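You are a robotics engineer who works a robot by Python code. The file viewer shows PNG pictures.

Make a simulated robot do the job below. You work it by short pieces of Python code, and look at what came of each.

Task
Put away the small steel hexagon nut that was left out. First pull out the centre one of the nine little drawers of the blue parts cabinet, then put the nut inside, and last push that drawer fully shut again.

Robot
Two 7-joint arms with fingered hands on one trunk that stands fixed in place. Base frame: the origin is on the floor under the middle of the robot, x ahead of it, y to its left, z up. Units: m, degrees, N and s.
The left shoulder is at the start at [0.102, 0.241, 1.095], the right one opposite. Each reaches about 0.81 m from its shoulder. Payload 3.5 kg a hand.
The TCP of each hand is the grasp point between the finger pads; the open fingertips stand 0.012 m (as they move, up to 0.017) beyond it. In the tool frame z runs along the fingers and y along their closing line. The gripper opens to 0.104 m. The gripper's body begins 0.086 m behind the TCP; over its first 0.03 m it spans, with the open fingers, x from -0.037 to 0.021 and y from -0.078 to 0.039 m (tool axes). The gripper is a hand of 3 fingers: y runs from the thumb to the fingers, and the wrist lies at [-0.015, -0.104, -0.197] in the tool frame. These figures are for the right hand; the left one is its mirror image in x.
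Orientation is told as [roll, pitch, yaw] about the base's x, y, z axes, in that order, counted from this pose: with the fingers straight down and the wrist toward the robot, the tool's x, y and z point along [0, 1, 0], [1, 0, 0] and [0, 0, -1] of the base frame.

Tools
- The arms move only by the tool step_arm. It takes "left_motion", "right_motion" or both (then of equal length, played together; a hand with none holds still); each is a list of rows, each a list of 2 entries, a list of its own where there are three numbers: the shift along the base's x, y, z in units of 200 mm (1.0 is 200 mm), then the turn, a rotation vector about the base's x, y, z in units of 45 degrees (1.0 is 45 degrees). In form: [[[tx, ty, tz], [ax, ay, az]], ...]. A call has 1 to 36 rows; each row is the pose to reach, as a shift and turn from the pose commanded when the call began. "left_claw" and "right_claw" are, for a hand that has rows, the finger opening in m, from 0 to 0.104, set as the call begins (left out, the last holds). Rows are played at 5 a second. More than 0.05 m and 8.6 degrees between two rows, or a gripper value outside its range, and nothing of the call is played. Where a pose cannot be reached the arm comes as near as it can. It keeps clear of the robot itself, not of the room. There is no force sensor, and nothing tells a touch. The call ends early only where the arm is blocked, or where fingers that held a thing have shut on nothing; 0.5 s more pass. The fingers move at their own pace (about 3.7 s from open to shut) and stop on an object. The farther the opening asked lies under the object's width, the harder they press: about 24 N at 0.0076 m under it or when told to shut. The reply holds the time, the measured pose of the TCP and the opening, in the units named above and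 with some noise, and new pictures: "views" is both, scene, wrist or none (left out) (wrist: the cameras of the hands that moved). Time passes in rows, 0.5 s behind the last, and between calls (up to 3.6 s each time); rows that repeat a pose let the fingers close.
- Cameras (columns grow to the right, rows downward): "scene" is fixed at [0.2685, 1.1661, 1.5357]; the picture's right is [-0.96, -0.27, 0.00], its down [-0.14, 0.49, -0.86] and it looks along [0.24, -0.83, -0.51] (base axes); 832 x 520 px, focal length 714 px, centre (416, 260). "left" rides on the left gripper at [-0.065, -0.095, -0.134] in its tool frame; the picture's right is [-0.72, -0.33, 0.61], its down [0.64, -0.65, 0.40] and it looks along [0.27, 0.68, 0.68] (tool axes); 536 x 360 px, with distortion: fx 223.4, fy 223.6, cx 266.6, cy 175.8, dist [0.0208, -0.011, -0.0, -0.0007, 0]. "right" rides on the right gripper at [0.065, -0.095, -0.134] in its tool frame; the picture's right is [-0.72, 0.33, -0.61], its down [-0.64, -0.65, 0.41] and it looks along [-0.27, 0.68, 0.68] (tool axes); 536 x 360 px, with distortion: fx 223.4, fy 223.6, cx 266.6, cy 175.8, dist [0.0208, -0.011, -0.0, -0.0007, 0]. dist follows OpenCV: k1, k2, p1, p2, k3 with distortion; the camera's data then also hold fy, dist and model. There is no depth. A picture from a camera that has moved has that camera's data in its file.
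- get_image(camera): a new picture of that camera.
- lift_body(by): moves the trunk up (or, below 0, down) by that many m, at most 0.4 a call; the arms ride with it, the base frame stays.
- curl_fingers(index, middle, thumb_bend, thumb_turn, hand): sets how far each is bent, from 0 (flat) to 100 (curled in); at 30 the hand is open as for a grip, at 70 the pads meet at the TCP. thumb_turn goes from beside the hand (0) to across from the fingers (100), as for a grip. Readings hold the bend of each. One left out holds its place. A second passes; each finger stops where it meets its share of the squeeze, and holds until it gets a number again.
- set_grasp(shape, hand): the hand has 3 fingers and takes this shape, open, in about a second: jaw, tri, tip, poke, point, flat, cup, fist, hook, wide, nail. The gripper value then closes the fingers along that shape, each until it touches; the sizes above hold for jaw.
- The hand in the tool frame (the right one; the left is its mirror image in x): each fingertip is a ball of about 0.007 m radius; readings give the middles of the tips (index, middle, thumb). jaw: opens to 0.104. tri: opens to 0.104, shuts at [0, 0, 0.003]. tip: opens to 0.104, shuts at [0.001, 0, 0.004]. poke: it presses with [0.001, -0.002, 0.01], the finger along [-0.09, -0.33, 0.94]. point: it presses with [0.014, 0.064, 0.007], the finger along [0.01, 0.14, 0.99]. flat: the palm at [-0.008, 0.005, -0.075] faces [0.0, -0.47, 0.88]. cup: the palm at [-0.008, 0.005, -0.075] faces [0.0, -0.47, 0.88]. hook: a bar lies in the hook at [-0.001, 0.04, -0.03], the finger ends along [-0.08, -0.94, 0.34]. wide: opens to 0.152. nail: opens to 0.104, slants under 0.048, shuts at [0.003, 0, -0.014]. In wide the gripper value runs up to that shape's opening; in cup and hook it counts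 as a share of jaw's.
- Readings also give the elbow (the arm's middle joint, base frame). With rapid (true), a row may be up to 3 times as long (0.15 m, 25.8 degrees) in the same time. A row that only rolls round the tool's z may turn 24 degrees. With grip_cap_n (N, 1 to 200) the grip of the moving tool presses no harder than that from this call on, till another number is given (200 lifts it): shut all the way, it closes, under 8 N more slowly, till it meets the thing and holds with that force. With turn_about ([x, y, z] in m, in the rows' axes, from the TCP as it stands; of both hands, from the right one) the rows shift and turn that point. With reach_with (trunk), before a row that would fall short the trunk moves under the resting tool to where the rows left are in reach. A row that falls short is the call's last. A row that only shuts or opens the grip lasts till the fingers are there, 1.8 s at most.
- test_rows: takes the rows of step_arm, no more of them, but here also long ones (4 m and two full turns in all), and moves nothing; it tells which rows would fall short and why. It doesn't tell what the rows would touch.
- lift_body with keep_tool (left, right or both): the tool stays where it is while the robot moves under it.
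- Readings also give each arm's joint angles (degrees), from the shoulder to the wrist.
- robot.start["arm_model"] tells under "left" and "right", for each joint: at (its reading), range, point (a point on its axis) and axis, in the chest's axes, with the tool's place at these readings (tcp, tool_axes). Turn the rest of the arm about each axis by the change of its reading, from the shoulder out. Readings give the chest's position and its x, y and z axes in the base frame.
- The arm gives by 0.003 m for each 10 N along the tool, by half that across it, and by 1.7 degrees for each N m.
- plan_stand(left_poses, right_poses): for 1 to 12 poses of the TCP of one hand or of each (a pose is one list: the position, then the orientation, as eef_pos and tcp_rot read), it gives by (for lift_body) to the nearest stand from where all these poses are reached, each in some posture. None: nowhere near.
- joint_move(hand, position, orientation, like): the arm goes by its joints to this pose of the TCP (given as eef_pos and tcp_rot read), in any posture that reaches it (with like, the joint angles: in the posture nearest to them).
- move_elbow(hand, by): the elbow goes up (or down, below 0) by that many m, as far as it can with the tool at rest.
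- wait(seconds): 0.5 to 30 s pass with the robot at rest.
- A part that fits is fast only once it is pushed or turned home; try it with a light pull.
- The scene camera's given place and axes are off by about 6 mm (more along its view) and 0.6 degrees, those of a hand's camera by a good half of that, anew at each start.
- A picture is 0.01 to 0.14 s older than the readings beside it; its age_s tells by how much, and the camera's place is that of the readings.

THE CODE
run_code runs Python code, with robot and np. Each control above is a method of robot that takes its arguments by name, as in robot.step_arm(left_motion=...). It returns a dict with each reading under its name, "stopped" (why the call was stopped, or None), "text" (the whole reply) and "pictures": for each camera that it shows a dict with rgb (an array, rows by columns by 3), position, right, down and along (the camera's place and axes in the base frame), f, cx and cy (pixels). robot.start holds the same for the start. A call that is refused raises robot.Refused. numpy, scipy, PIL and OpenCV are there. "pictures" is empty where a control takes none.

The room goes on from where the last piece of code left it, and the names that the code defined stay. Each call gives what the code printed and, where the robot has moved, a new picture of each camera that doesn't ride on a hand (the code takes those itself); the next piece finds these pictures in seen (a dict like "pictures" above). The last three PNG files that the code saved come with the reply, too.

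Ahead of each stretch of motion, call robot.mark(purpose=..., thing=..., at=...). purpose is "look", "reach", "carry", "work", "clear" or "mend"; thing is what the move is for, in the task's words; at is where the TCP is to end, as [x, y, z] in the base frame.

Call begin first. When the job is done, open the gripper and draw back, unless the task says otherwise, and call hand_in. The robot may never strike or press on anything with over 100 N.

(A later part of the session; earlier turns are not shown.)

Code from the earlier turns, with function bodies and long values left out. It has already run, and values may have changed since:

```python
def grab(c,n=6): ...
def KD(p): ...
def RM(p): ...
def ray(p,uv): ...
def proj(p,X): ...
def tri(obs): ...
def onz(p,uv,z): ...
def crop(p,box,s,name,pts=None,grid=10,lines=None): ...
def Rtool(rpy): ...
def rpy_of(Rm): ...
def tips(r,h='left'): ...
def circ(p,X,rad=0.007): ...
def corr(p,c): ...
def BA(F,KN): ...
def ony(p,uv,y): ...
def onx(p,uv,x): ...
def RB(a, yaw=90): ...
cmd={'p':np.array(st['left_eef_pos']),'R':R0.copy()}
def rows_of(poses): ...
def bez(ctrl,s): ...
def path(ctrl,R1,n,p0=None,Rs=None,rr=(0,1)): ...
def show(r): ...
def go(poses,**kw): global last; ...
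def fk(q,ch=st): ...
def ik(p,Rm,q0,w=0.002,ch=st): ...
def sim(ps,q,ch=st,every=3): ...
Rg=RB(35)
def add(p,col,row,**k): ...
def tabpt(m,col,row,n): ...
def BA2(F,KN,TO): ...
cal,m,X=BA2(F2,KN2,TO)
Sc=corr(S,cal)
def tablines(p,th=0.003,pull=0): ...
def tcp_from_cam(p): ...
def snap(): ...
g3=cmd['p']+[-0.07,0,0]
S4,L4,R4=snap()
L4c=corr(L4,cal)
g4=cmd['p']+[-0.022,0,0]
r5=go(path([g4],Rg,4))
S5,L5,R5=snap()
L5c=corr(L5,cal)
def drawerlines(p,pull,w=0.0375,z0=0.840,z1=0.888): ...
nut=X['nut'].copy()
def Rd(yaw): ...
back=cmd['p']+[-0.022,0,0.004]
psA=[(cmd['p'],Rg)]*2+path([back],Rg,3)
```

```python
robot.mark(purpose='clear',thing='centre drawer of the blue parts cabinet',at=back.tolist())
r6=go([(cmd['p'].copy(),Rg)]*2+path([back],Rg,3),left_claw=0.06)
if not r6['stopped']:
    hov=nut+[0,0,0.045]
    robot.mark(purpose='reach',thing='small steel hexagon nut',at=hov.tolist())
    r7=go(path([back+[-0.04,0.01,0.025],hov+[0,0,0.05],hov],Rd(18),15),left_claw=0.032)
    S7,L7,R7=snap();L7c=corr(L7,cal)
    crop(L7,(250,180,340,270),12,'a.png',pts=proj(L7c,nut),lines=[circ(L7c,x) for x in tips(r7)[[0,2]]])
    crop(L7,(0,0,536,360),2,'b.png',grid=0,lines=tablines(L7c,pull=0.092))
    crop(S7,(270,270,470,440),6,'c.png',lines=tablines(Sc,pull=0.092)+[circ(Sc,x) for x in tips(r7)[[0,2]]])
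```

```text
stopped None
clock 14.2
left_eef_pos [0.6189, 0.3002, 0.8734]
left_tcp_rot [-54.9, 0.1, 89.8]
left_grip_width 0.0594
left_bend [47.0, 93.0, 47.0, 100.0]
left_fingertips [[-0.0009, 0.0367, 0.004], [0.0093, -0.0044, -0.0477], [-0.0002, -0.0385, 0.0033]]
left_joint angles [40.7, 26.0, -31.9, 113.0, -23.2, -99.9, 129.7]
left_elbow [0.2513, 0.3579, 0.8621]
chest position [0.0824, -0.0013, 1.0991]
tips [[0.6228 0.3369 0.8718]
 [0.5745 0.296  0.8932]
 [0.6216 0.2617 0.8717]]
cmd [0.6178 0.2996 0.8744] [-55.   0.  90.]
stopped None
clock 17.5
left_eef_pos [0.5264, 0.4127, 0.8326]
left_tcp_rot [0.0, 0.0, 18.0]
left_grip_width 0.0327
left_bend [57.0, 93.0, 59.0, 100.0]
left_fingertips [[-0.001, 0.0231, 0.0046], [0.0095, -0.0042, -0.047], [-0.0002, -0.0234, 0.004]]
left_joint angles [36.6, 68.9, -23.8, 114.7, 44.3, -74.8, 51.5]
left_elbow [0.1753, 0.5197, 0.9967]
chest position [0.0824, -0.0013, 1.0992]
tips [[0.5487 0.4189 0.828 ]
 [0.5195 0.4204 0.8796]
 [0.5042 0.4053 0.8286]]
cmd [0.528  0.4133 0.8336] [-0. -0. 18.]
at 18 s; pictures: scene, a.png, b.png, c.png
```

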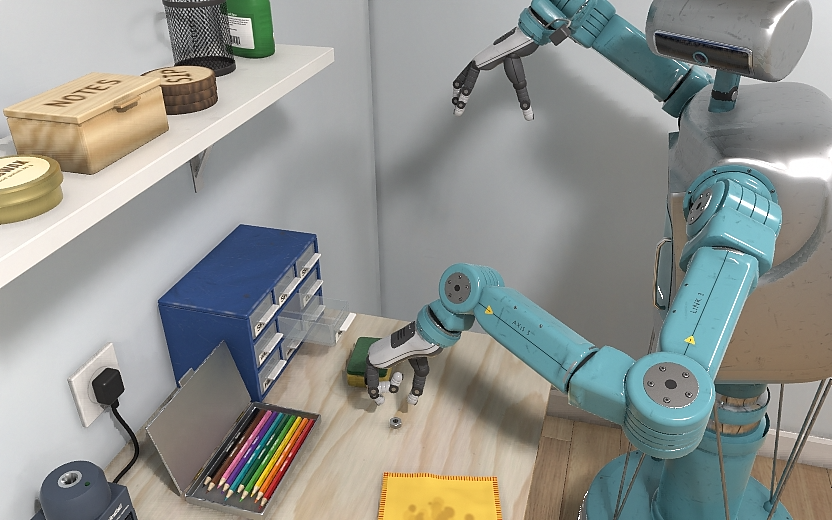

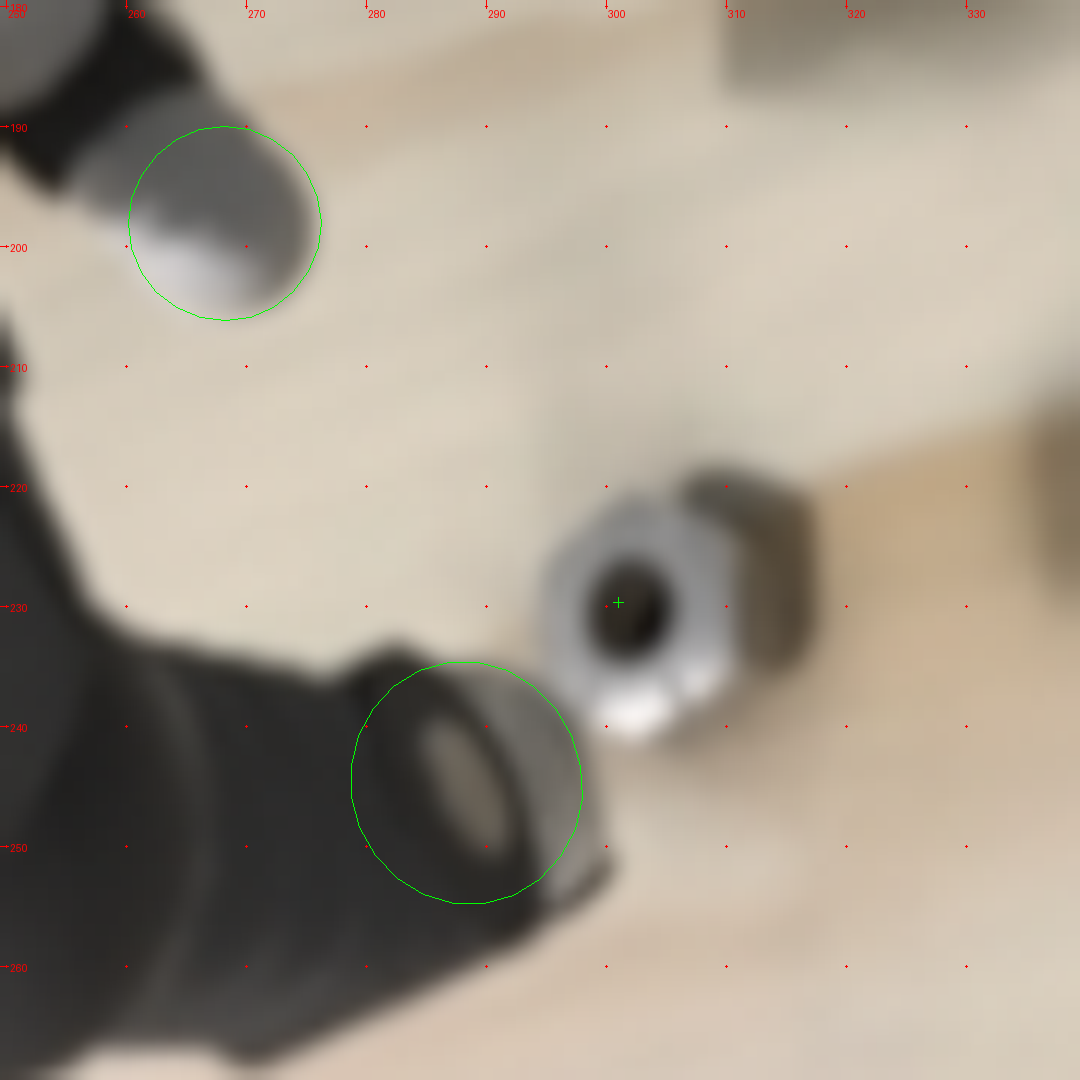

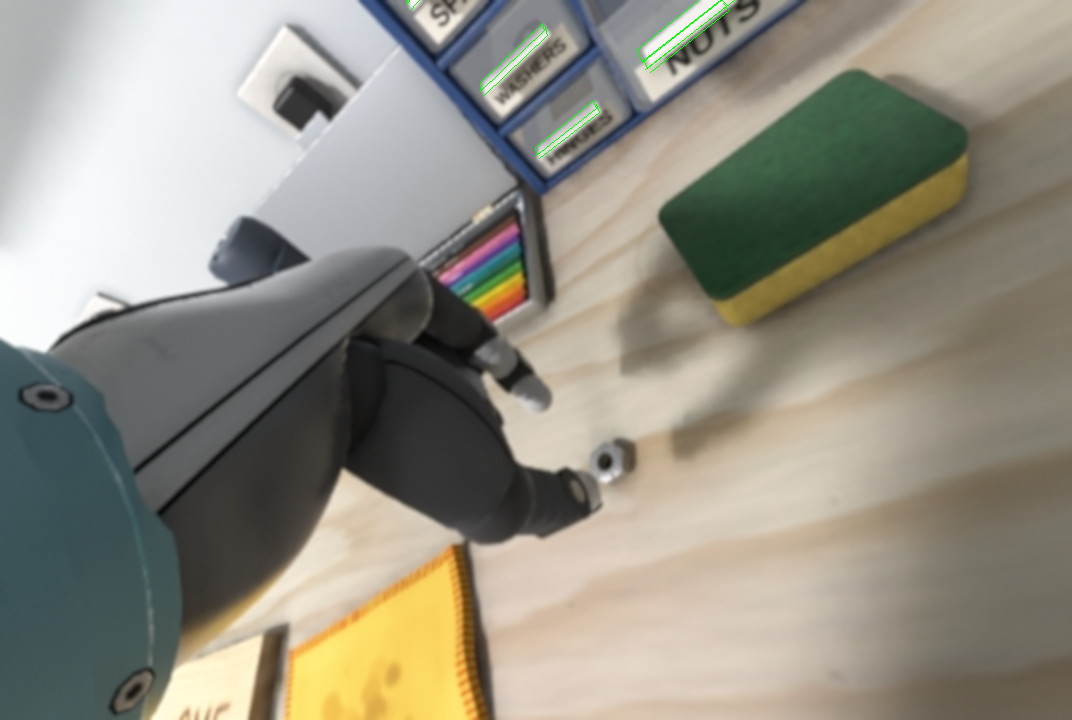

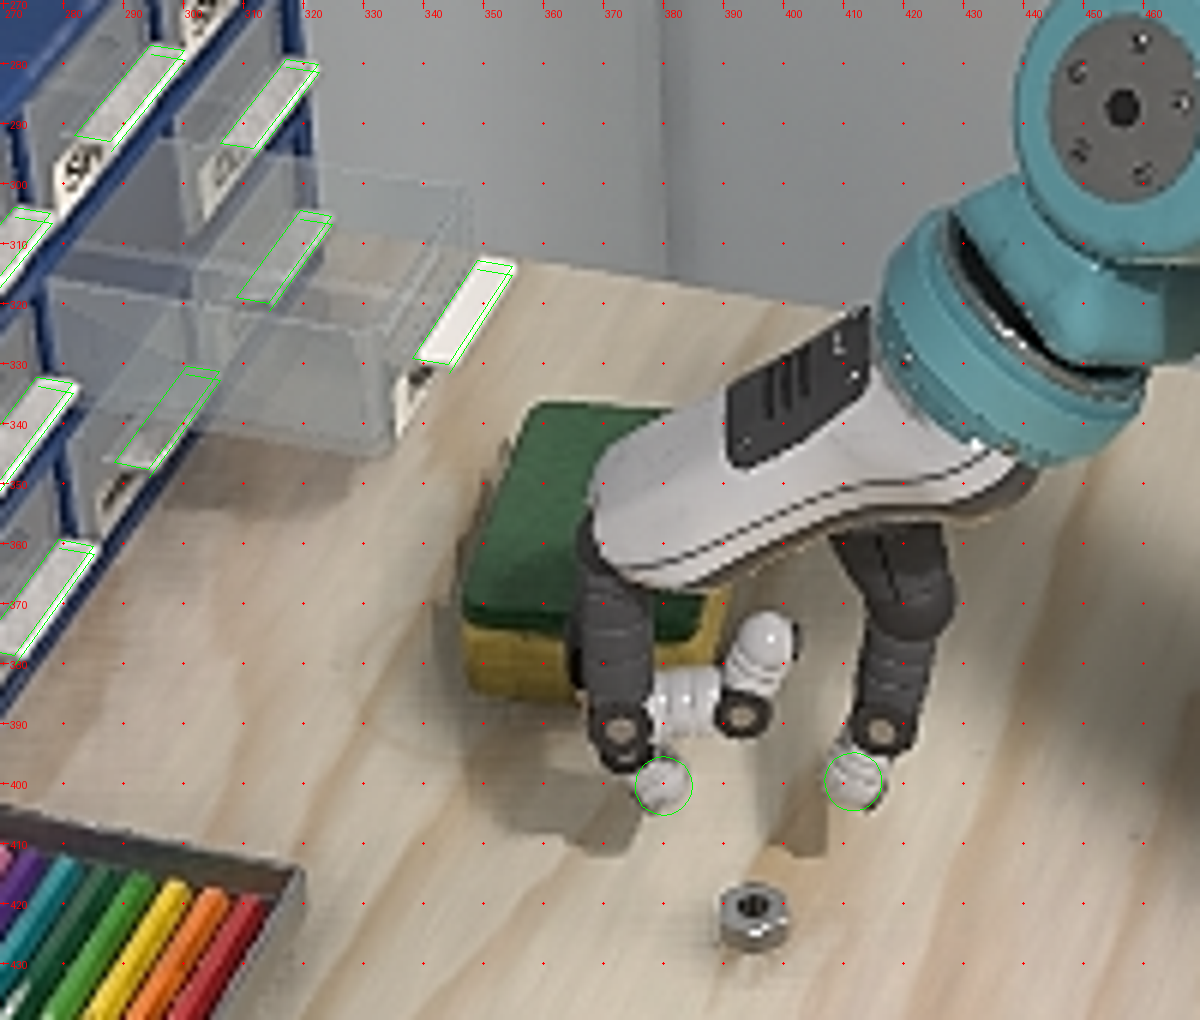

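```python
n2,e=tri([(L7c,(302.1,230.4)),(Sc,(395.1,420.5))]);print(n2,e)
V=np.array([onz(L7c,uv,n2[2]) for uv in [(302.5,220.3),(311,224.3),(310.7,235.5),(302,241.3),(294,237),(294.3,226.3)]])
c=V.mean(0);d=V-c;print(c,np.linalg.norm(d,axis=1),np.degrees(np.arctan2(d[:,1],d[:,0]))%60)
ang=np.angle(np.sum(np.exp(6j*np.arctan2(d[:,1],d[:,0]))))/6;print('vertex',np.degrees(ang)%60)
def hexl(p,c,ang,af=0.017,h=0.008):
    t=ang+np.arange(7)*np.pi/3;r=af/np.sqrt(3)
    q=c+r*np.c_[np.cos(t),np.sin(t),0*t]
    return [proj(p,q),proj(p,q-[0,0,h])]
crop(L7,(280,205,330,255),18,'a.png',lines=hexl(L7c,n2,ang),grid=0)
crop(S7,(370,390,425,435),18,'b.png',lines=hexl(Sc,n2,ang),grid=5)
print('idx',tri([(L7c,(267.6,198)),(Sc,(380,400.3))]),'thumb',tri([(L7c,(288.7,245)),(Sc,(412,399))]))
pp,RR=tcp_from_cam(L7);print(pp,rpy_of(RR))
# hand profile in tool frame
T=np.array(r7['left_eef_pos']);Rt=Rtool(r7['left_tcp_rot'])
def intool(uv,xt):
    o,d=ray(Sc,uv);o=Rt.T@(o-T);d=Rt.T@d;return o+d*(xt-o[0])/d[0]
for n,uv,xt in[('mid PIP',(373,391.5),.02),('mid PIP outer',(367,391),.013),('idx PIP outer',(364,378),-.008),('mid DIP',(393.3,389),.017),('th IP',(416.5,391.3),.007),('th IP outer',(422.5,388),-.002),('th MCP outer',(428.5,370),-.008),('knuckle outer',(368,355),.008)]: print(n,intool(uv,xt))
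```

```text
[0.5279 0.4127 0.788 ] [array([-0.2, -0.7]), array([0.4, 0.2])]
[0.5269 0.4125 0.788 ] [0.0098 0.0103 0.0099 0.0096 0.0102 0.01  ] [46.5599 46.8949 47.4077 46.1777 48.0306 48.2732]
vertex 47.22394199441022
idx (array([0.5487, 0.4192, 0.8286]), [array([-0., -0.]), array([0., 0.])]) thumb (array([0.5038, 0.4045, 0.8295]), [array([-0.1, -0.3]), array([0.1, 0.1])])
[0.5267 0.4124 0.8326] [ 0.0512  0.1014 17.9894]
mid PIP [ 0.02    0.0317 -0.0311]
mid PIP outer [ 0.013   0.0406 -0.0262]
idx PIP outer [-0.008   0.0454 -0.0328]
mid DIP [ 0.017   0.0028 -0.0322]
th IP [ 0.007  -0.0304 -0.0182]
th IP outer [-0.002  -0.0394 -0.0164]
th MCP outer [-0.008  -0.0484 -0.0448]
knuckle outer [ 0.008   0.0368 -0.0871]
at 18 s; pictures: a.png, b.png
```

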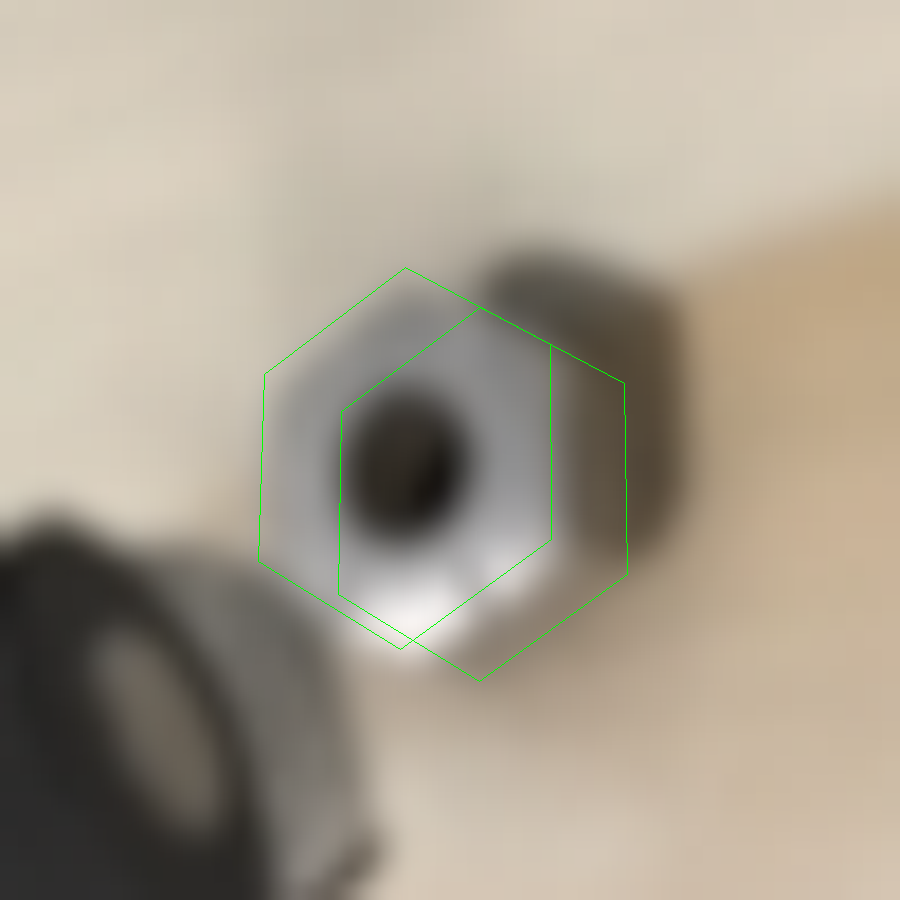

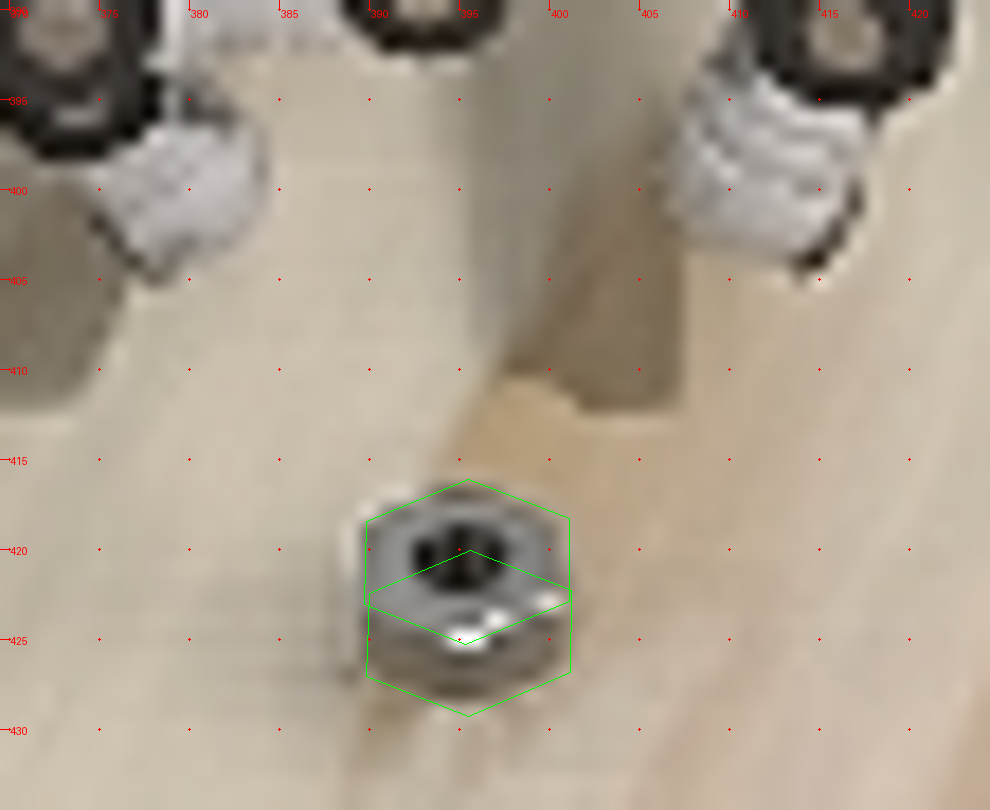

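```python
gn=np.array([0.5288,0.4138,0.7928]);Rn=Rd(17.3)
robot.mark(purpose='reach',thing='small steel hexagon nut',at=gn.tolist())
r8=go(path([gn],Rn,6))
S8,L8,R8=snap();L8c=corr(L8,cal)
crop(L8,(240,180,320,265),12,'a.png',lines=hexl(L8c,n2,ang),grid=0)
crop(S8,(365,390,425,440),18,'b.png',grid=5)
```

```text
stopped None
clock 19.1
left_eef_pos [0.5272, 0.415, 0.794]
left_tcp_rot [-0.1, 0.1, 17.1]
left_grip_width 0.0327
left_bend [57.0, 93.0, 59.0, 100.0]
left_fingertips [[-0.001, 0.0231, 0.0046], [0.0095, -0.0042, -0.047], [-0.0002, -0.0234, 0.004]]
left_joint angles [32.6, 67.3, -25.4, 111.9, 40.4, -69.2, 51.4]
left_elbow [0.1685, 0.513, 0.9843]
chest position [0.0823, -0.0013, 1.0992]
tips [[0.5496 0.4208 0.7894]
 [0.5204 0.4229 0.841 ]
 [0.5049 0.4079 0.79  ]]
cmd [0.5288 0.4138 0.7928] [ 0.   0.  17.3]
at 19 s; pictures: scene, a.png, b.png
```

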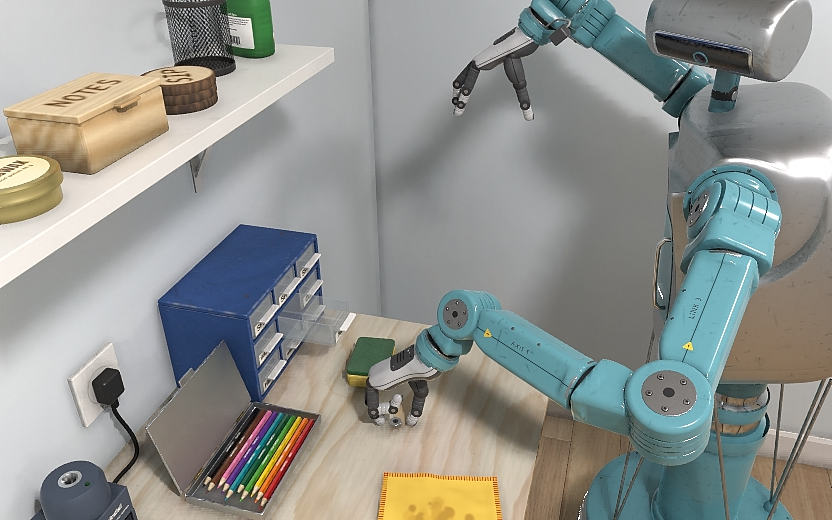

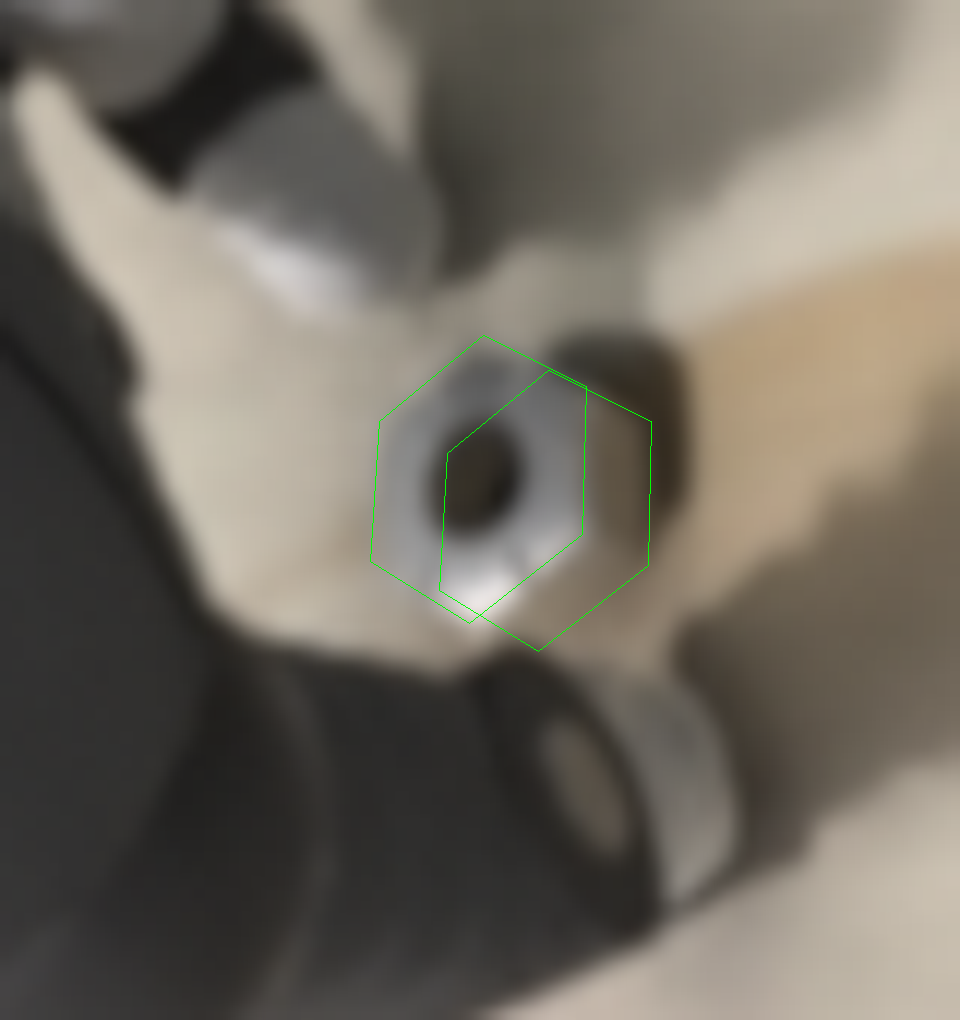

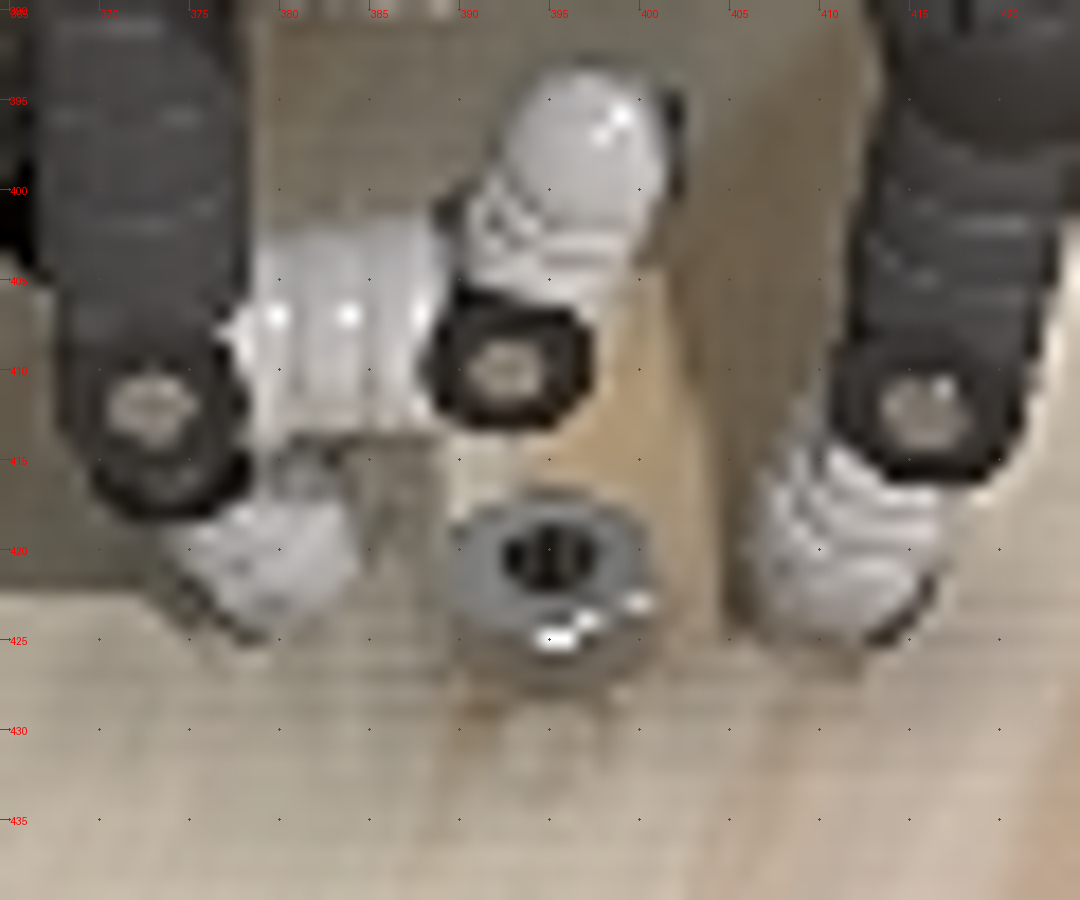

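```python
print('idx',tri([(L8c,(267.8,198)),(Sc,(379.8,420.3))]),'thumb',tri([(L8c,(290.5,245.3)),(Sc,(411,419.8))]))
print('nut',tri([(L8c,(279.3,219.5)),(Sc,(395.1,420.5))]))
pp,RR=tcp_from_cam(L8);print(pp,rpy_of(RR))
crop(L8,(200,130,380,300),6,'a.png',grid=0)
crop(S8,(330,370,450,450),9,'b.png',grid=0)
```

```text
idx (array([0.55  , 0.4202, 0.7897]), [array([-0. , -0.1]), array([0.1, 0.1])]) thumb (array([0.5052, 0.4059, 0.7892]), [array([-0.2, -0.7]), array([0.3, 0.1])])
nut (array([0.5281, 0.4128, 0.7881]), [array([-0.2, -0.6]), array([0.3, 0.2])])
[0.5282 0.4143 0.7933] [-0.025   0.0894 17.138 ]
at 19 s; pictures: a.png, b.png
```

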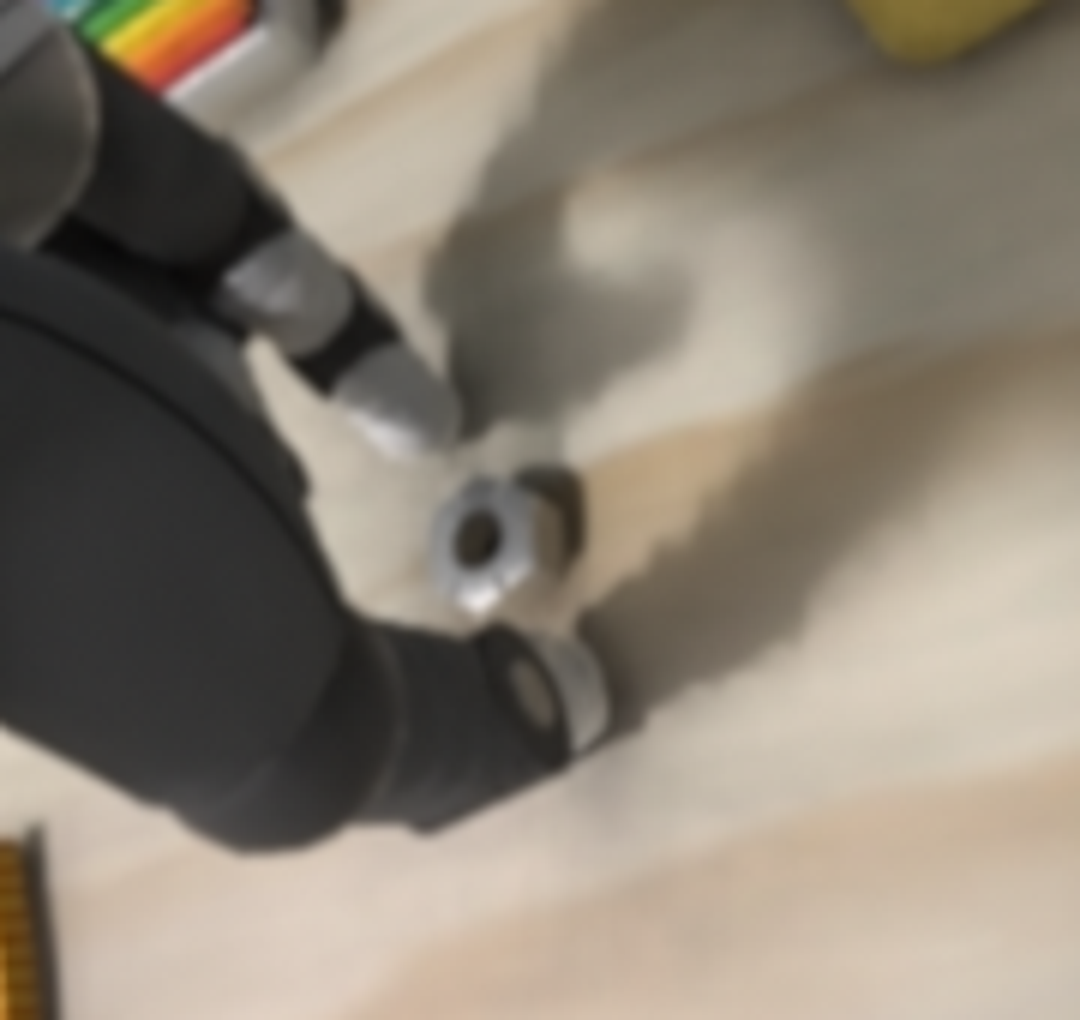

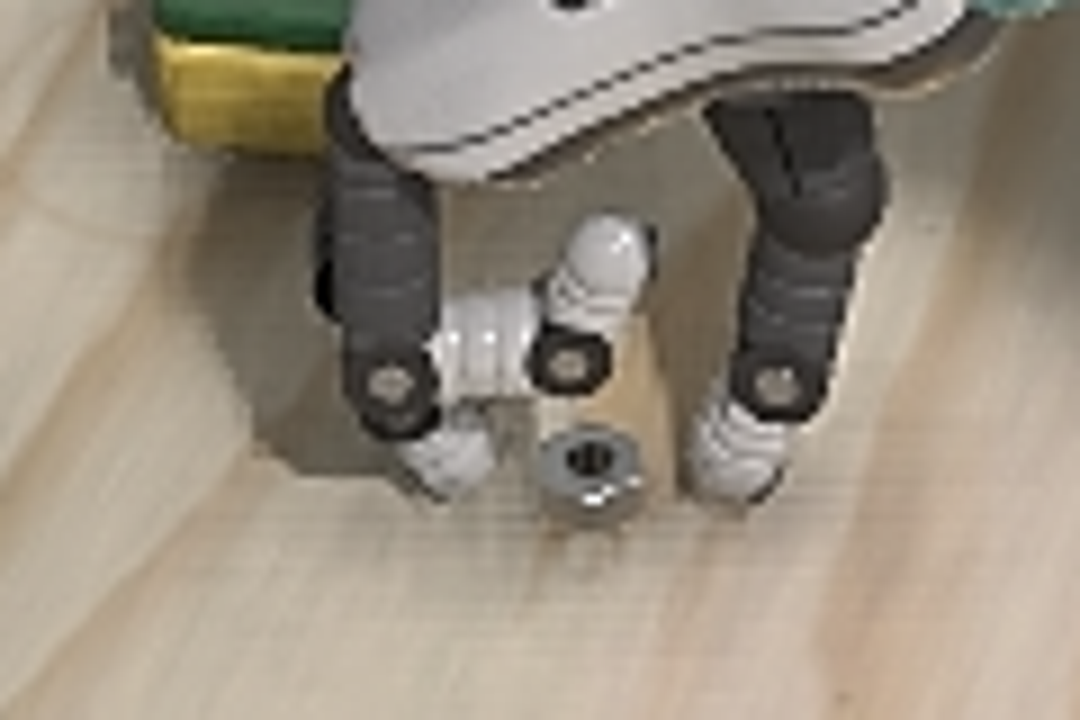

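```python
gn2=cmd['p']+[0.0002,-0.0003,-0.0016]
robot.mark(purpose='reach',thing='small steel hexagon nut',at=gn2.tolist())
r9=go([(gn2,Rn)]*4,left_claw=0.0,grip_cap_n=5)
S9,L9,R9=snap();L9c=corr(L9,cal)
crop(L9,(220,160,340,280),9,'a.png',grid=10)
crop(S9,(350,350,450,440),11,'b.png',grid=10)
```

```text
stopped None
clock 20.3
left_eef_pos [0.5275, 0.4151, 0.7936]
left_tcp_rot [0.0, -0.1, 17.1]
left_grip_width 0.0086
left_bend [64.0, 93.0, 67.0, 100.0]
left_fingertips [[0.0002, 0.0127, 0.0037], [0.0093, -0.0033, -0.0466], [-0.0001, -0.0136, 0.0044]]
left_joint angles [32.4, 67.2, -25.4, 111.9, 40.2, -69.0, 51.4]
left_elbow [0.1685, 0.513, 0.9843]
chest position [0.0822, -0.0014, 1.0992]
tips [[0.5396 0.419  0.7899]
 [0.5215 0.423  0.8402]
 [0.5145 0.411  0.7892]]
cmd [0.529  0.4135 0.7912] [ 0.   0.  17.3]
at 20 s; pictures: scene, a.png, b.png
```

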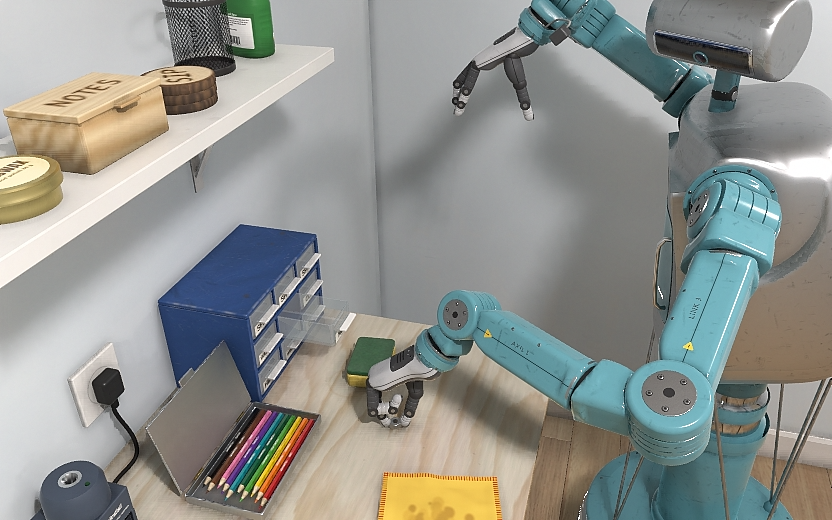

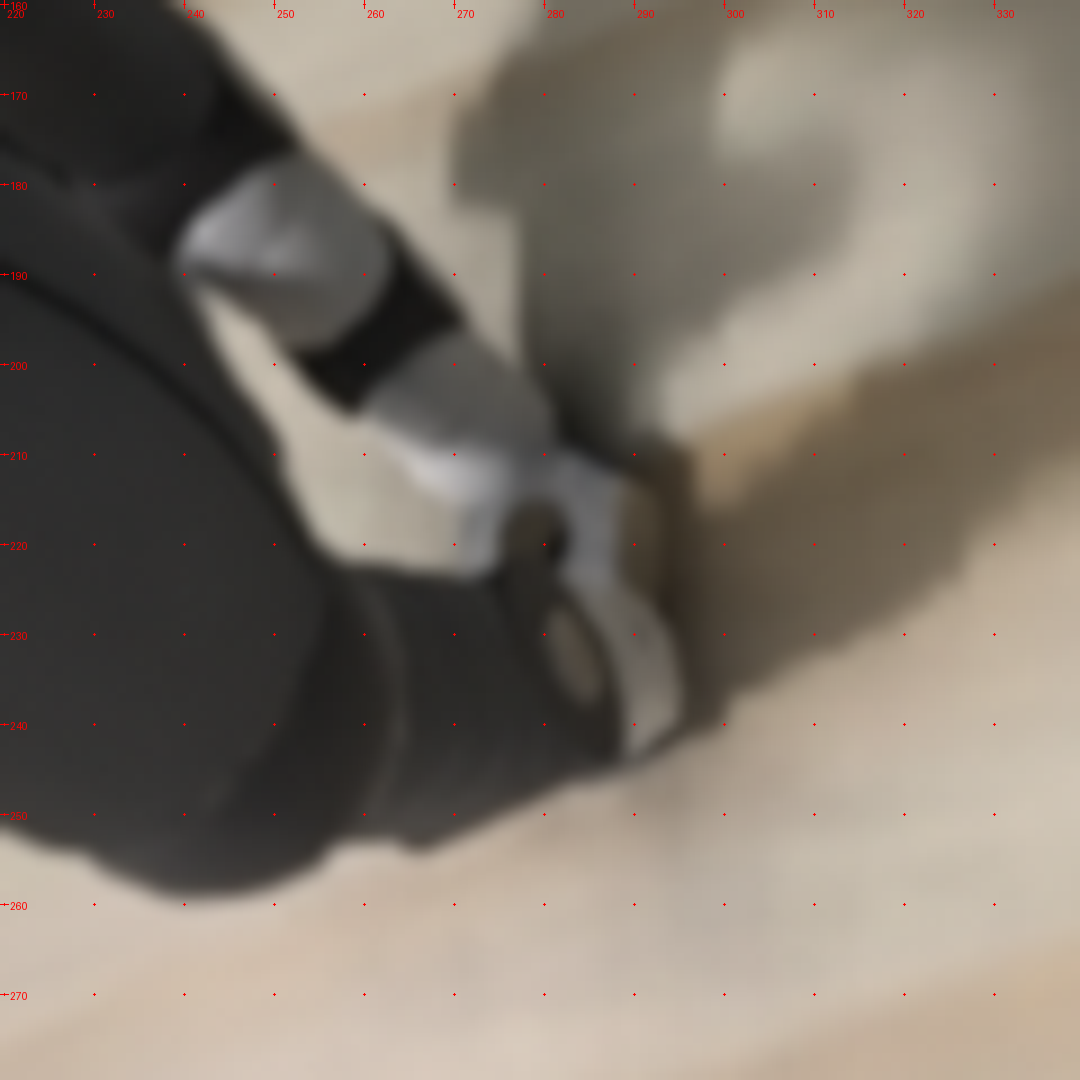

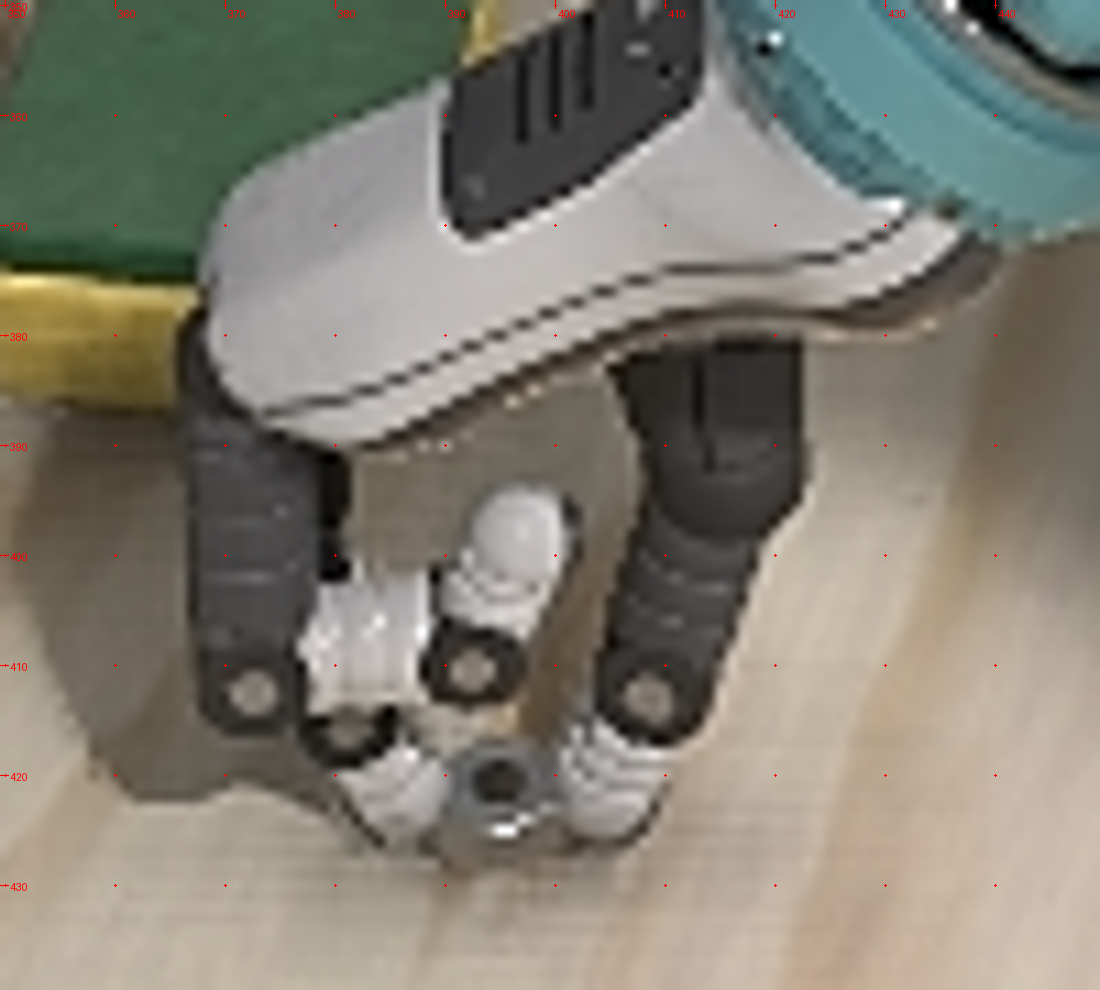

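```python
up=cmd['p']+[0,0,0.03]
robot.mark(purpose='carry',thing='small steel hexagon nut',at=up.tolist())
p0=cmd['p'].copy()
r10=go([(p0+[0,0,z],Rn) for z in(0.003,0.008,0.015,0.023,0.03)])
S10,L10,R10=snap();L10c=corr(L10,cal)
crop(L10,(220,160,340,280),9,'a.png',grid=10)
crop(S10,(350,340,450,440),11,'b.png',grid=10)
```

```text
stopped stopped in row 5 (left hand): the held thing left the tool; the commanded pose is now the measured one
clock 21.9
left_eef_pos [0.5283, 0.4149, 0.8209]
left_tcp_rot [0.0, 0.0, 17.1]
left_grip_width 0.0002
left_bend [68.0, 93.0, 70.0, 100.0]
left_fingertips [[-0.0023, 0.0053, 0.0039], [0.0094, -0.0043, -0.0472], [0.0001, -0.007, 0.0034]]
left_joint angles [35.2, 68.6, -23.9, 113.6, 43.6, -72.7, 50.5]
left_elbow [0.1712, 0.5187, 0.9901]
chest position [0.0823, -0.0013, 1.0992]
tips [[0.534  0.4143 0.817 ]
 [0.5214 0.4226 0.8681]
 [0.5216 0.4129 0.8175]]
cmd [0.529  0.4135 0.8212] [ 0.   0.  17.3]
clock: 21.9
left_eef_pos: [0.5283, 0.4149, 0.8209]
left_tcp_rot: [0.0, 0.0, 17.1]
left_grip_width: 0.0002
left_shape: tip
left_bend: [68.0, 93.0, 70.0, 100.0]
left_fingertips: [[-0.0023, 0.0053, 0.0039], [0.0094, -0.0043, -0.0472], [0.0001, -0.007, 0.0034]]
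left_joint angles: [35.2, 68.6, -23.9, 113.6, 43.6, -72.7, 50.5]
left_elbow: [0.1712, 0.5187, 0.9901]
right_eef_pos: [0.47, 0.037, 1.1503]
right_tcp_rot: [0.0, 0.1, -0.1]
right_grip_width: 0.1037
right_shape: jaw
right_bend: [30.0, 30.0, 30.0, 97.0]
right_fingertips: [[0.0065, 0.0576, 0.0031], [-0.0112, 0.0594, 0.0042], [0.0, -0.0588, 0.0022]]
right_joint angles: [133.7, 5.7, -74.0, 90.5, -96.6, 105.3, -96.9]
right_elbow: [0.3593, -0.2416, 1.2536]
left joints allow a turn about the tool's z of: [190.0, -130.0]
trunk travel left (down, up): [-0.193, 0.561]
chest position: [0.0823, -0.0013, 1.0992]
chest axes: [[0.9734, 0.0, -0.2289], [0.0, 1.0, 0.0], [0.2289, 0.0, 0.9734]]
stopped in row 5 (left hand): the held thing left the tool; the commanded pose is now the measured one
at 22 s; pictures: scene, a.png, b.png
```

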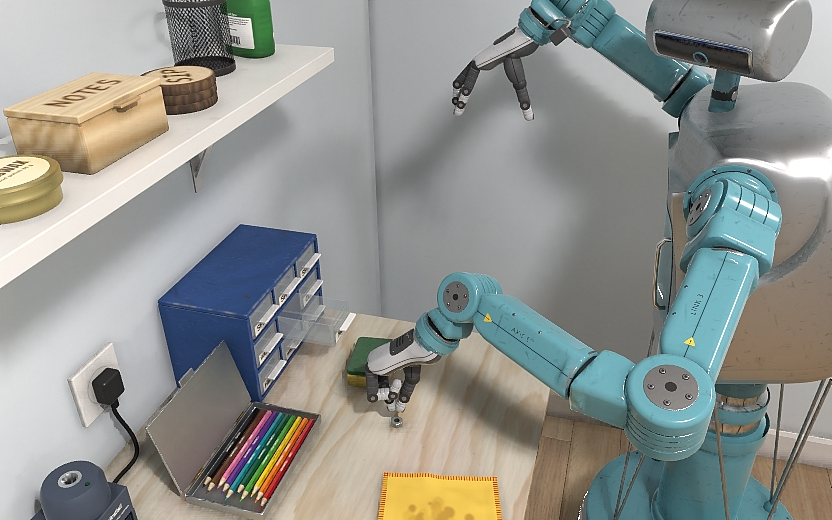

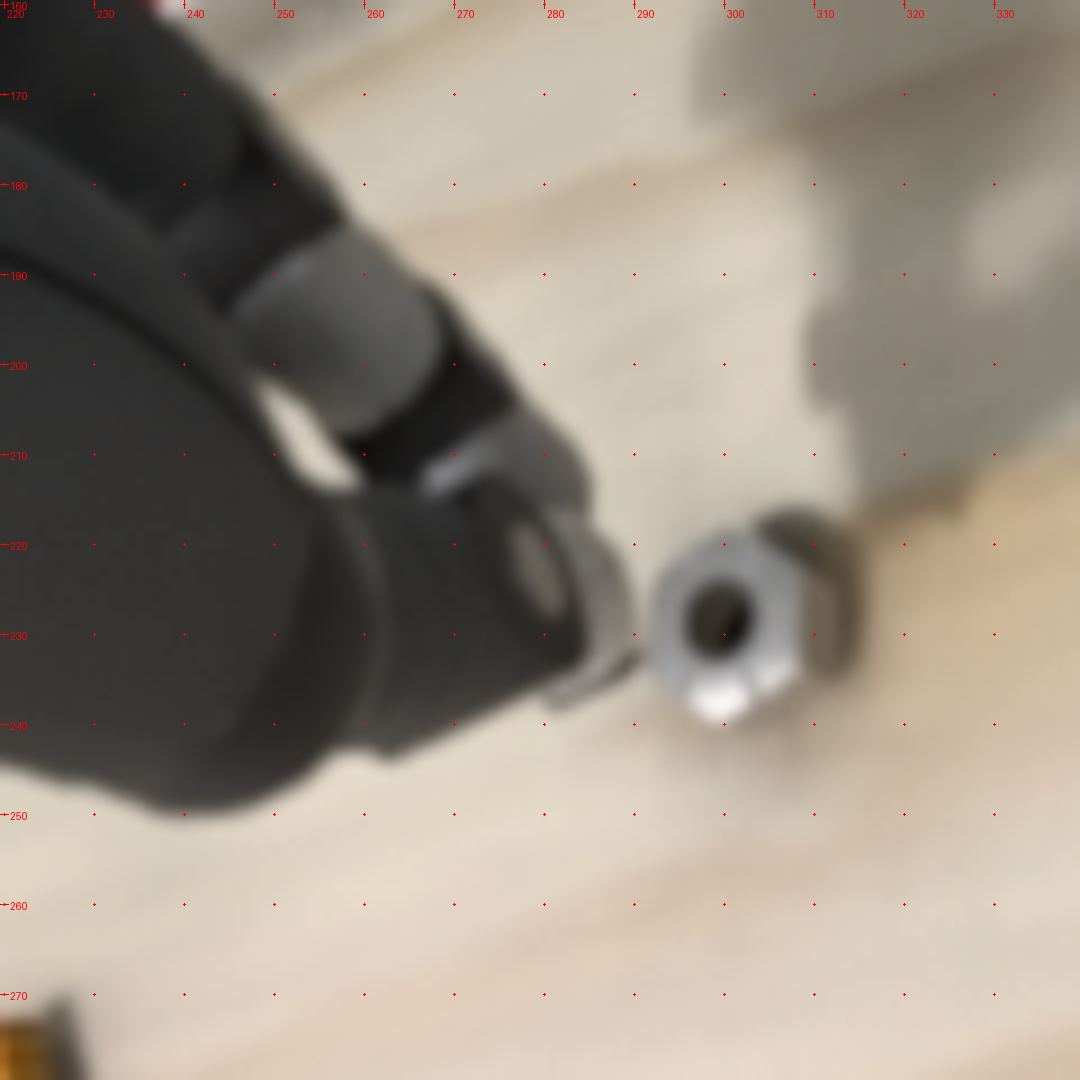

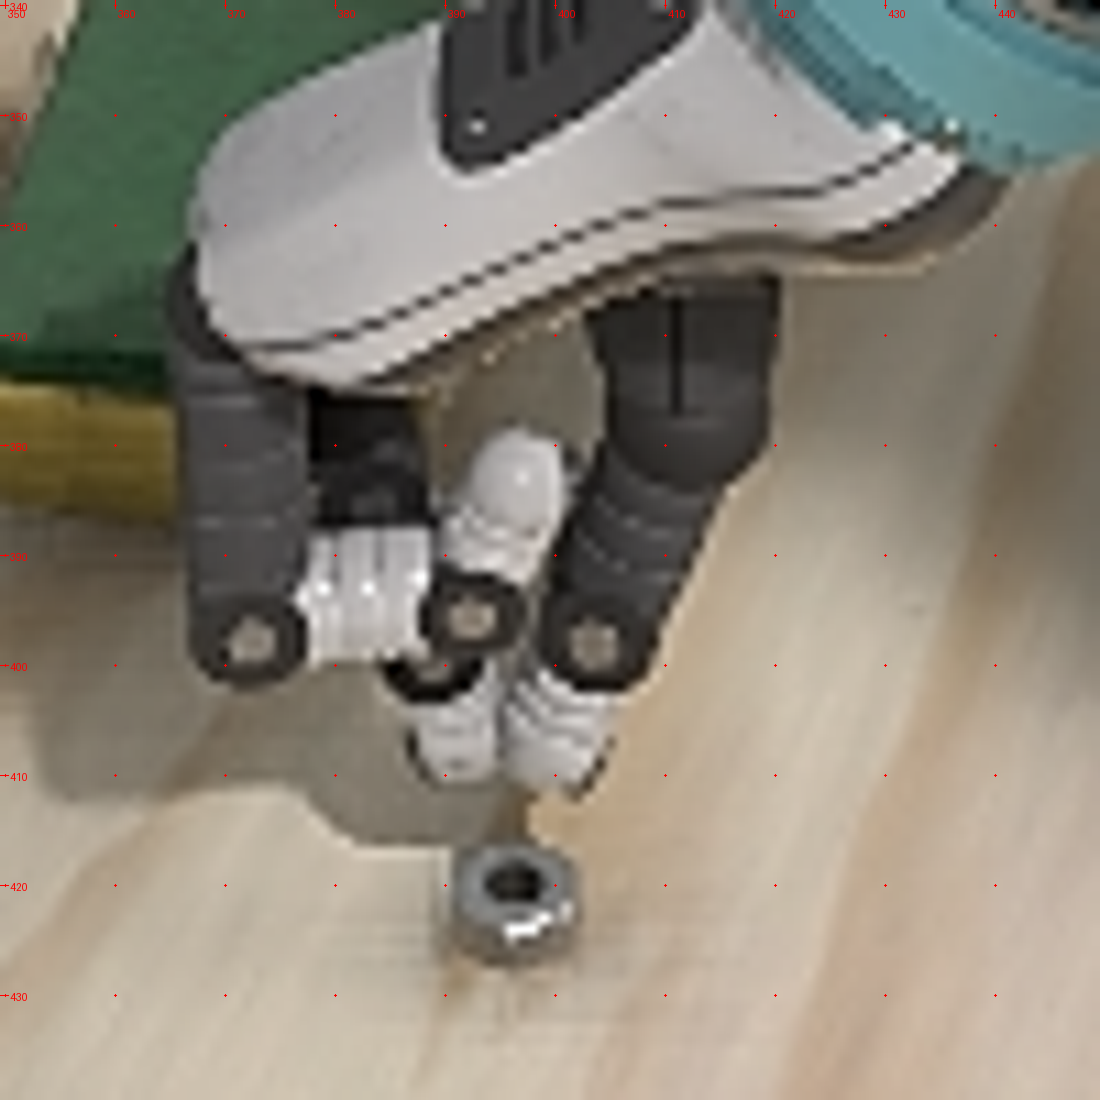

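```python
pp,RR=tcp_from_cam(L10)
cmd['p']=(np.array(r10['left_eef_pos'])+pp)/2;cmd['R']=Rd(17.1)
n3,e=tri([(L10c,(299.5,228.5)),(Sc,(396.2,419.8))]);print(n3,e)
h2=np.array([n3[0]+0.001,n3[1]+0.001,0.799])
robot.mark(purpose='mend',thing='small steel hexagon nut',at=h2.tolist())
show(robot.set_grasp(shape='nail',hand='left'))
r11=go(path([h2],Rn,10),left_claw=0.027)
S11,L11,R11=snap();L11c=corr(L11,cal)
crop(L11,(210,150,330,270),9,'a.png',grid=10,lines=hexl(L11c,n3,ang)[:1]+[circ(L11c,x) for x in tips(r11)[[0,2]]])
crop(S11,(350,340,450,440),11,'b.png',grid=10,lines=[circ(Sc,x) for x in tips(r11)[[0,2]]])
```

```text
[0.5271 0.4106 0.7879] [array([-0.1, -0.4]), array([0.2, 0.1])]
stopped None
clock 22.8
left_eef_pos [0.5283, 0.4148, 0.8209]
left_tcp_rot [0.0, 0.0, 17.1]
left_grip_width 0.0938
left_bend [35.0, 93.0, 35.0, 98.0]
left_fingertips [[0.0, 0.0485, 0.0045], [0.0094, -0.0043, -0.0472], [0.0007, -0.0566, 0.0029]]
left_joint angles [35.2, 68.6, -23.9, 113.6, 43.7, -72.8, 50.5]
left_elbow [0.1712, 0.5187, 0.9901]
chest position [0.0823, -0.0013, 1.0992]
tips [[0.5747 0.4291 0.8164]
 [0.5214 0.4225 0.8681]
 [0.474  0.3988 0.818 ]]
stopped None
clock 25.2
left_eef_pos [0.5263, 0.4123, 0.7975]
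left_tcp_rot [0.0, 0.0, 17.1]
left_grip_width 0.0277
left_bend [71.0, 93.0, 50.0, 100.0]
left_fingertips [[-0.0022, 0.021, -0.0138], [0.0094, -0.0043, -0.0472], [-0.0022, -0.0219, -0.015]]
left_joint angles [33.0, 67.2, -25.0, 112.7, 40.7, -70.5, 51.4]
left_elbow [0.1694, 0.5142, 0.9873]
chest position [0.0823, -0.0013, 1.0992]
tips [[0.547  0.4164 0.8113]
 [0.5194 0.42   0.8447]
 [0.506  0.4038 0.8125]]
cmd [0.5281 0.4116 0.799 ] [ 0.   0.  17.3]
at 25 s; pictures: scene, a.png, b.png
```

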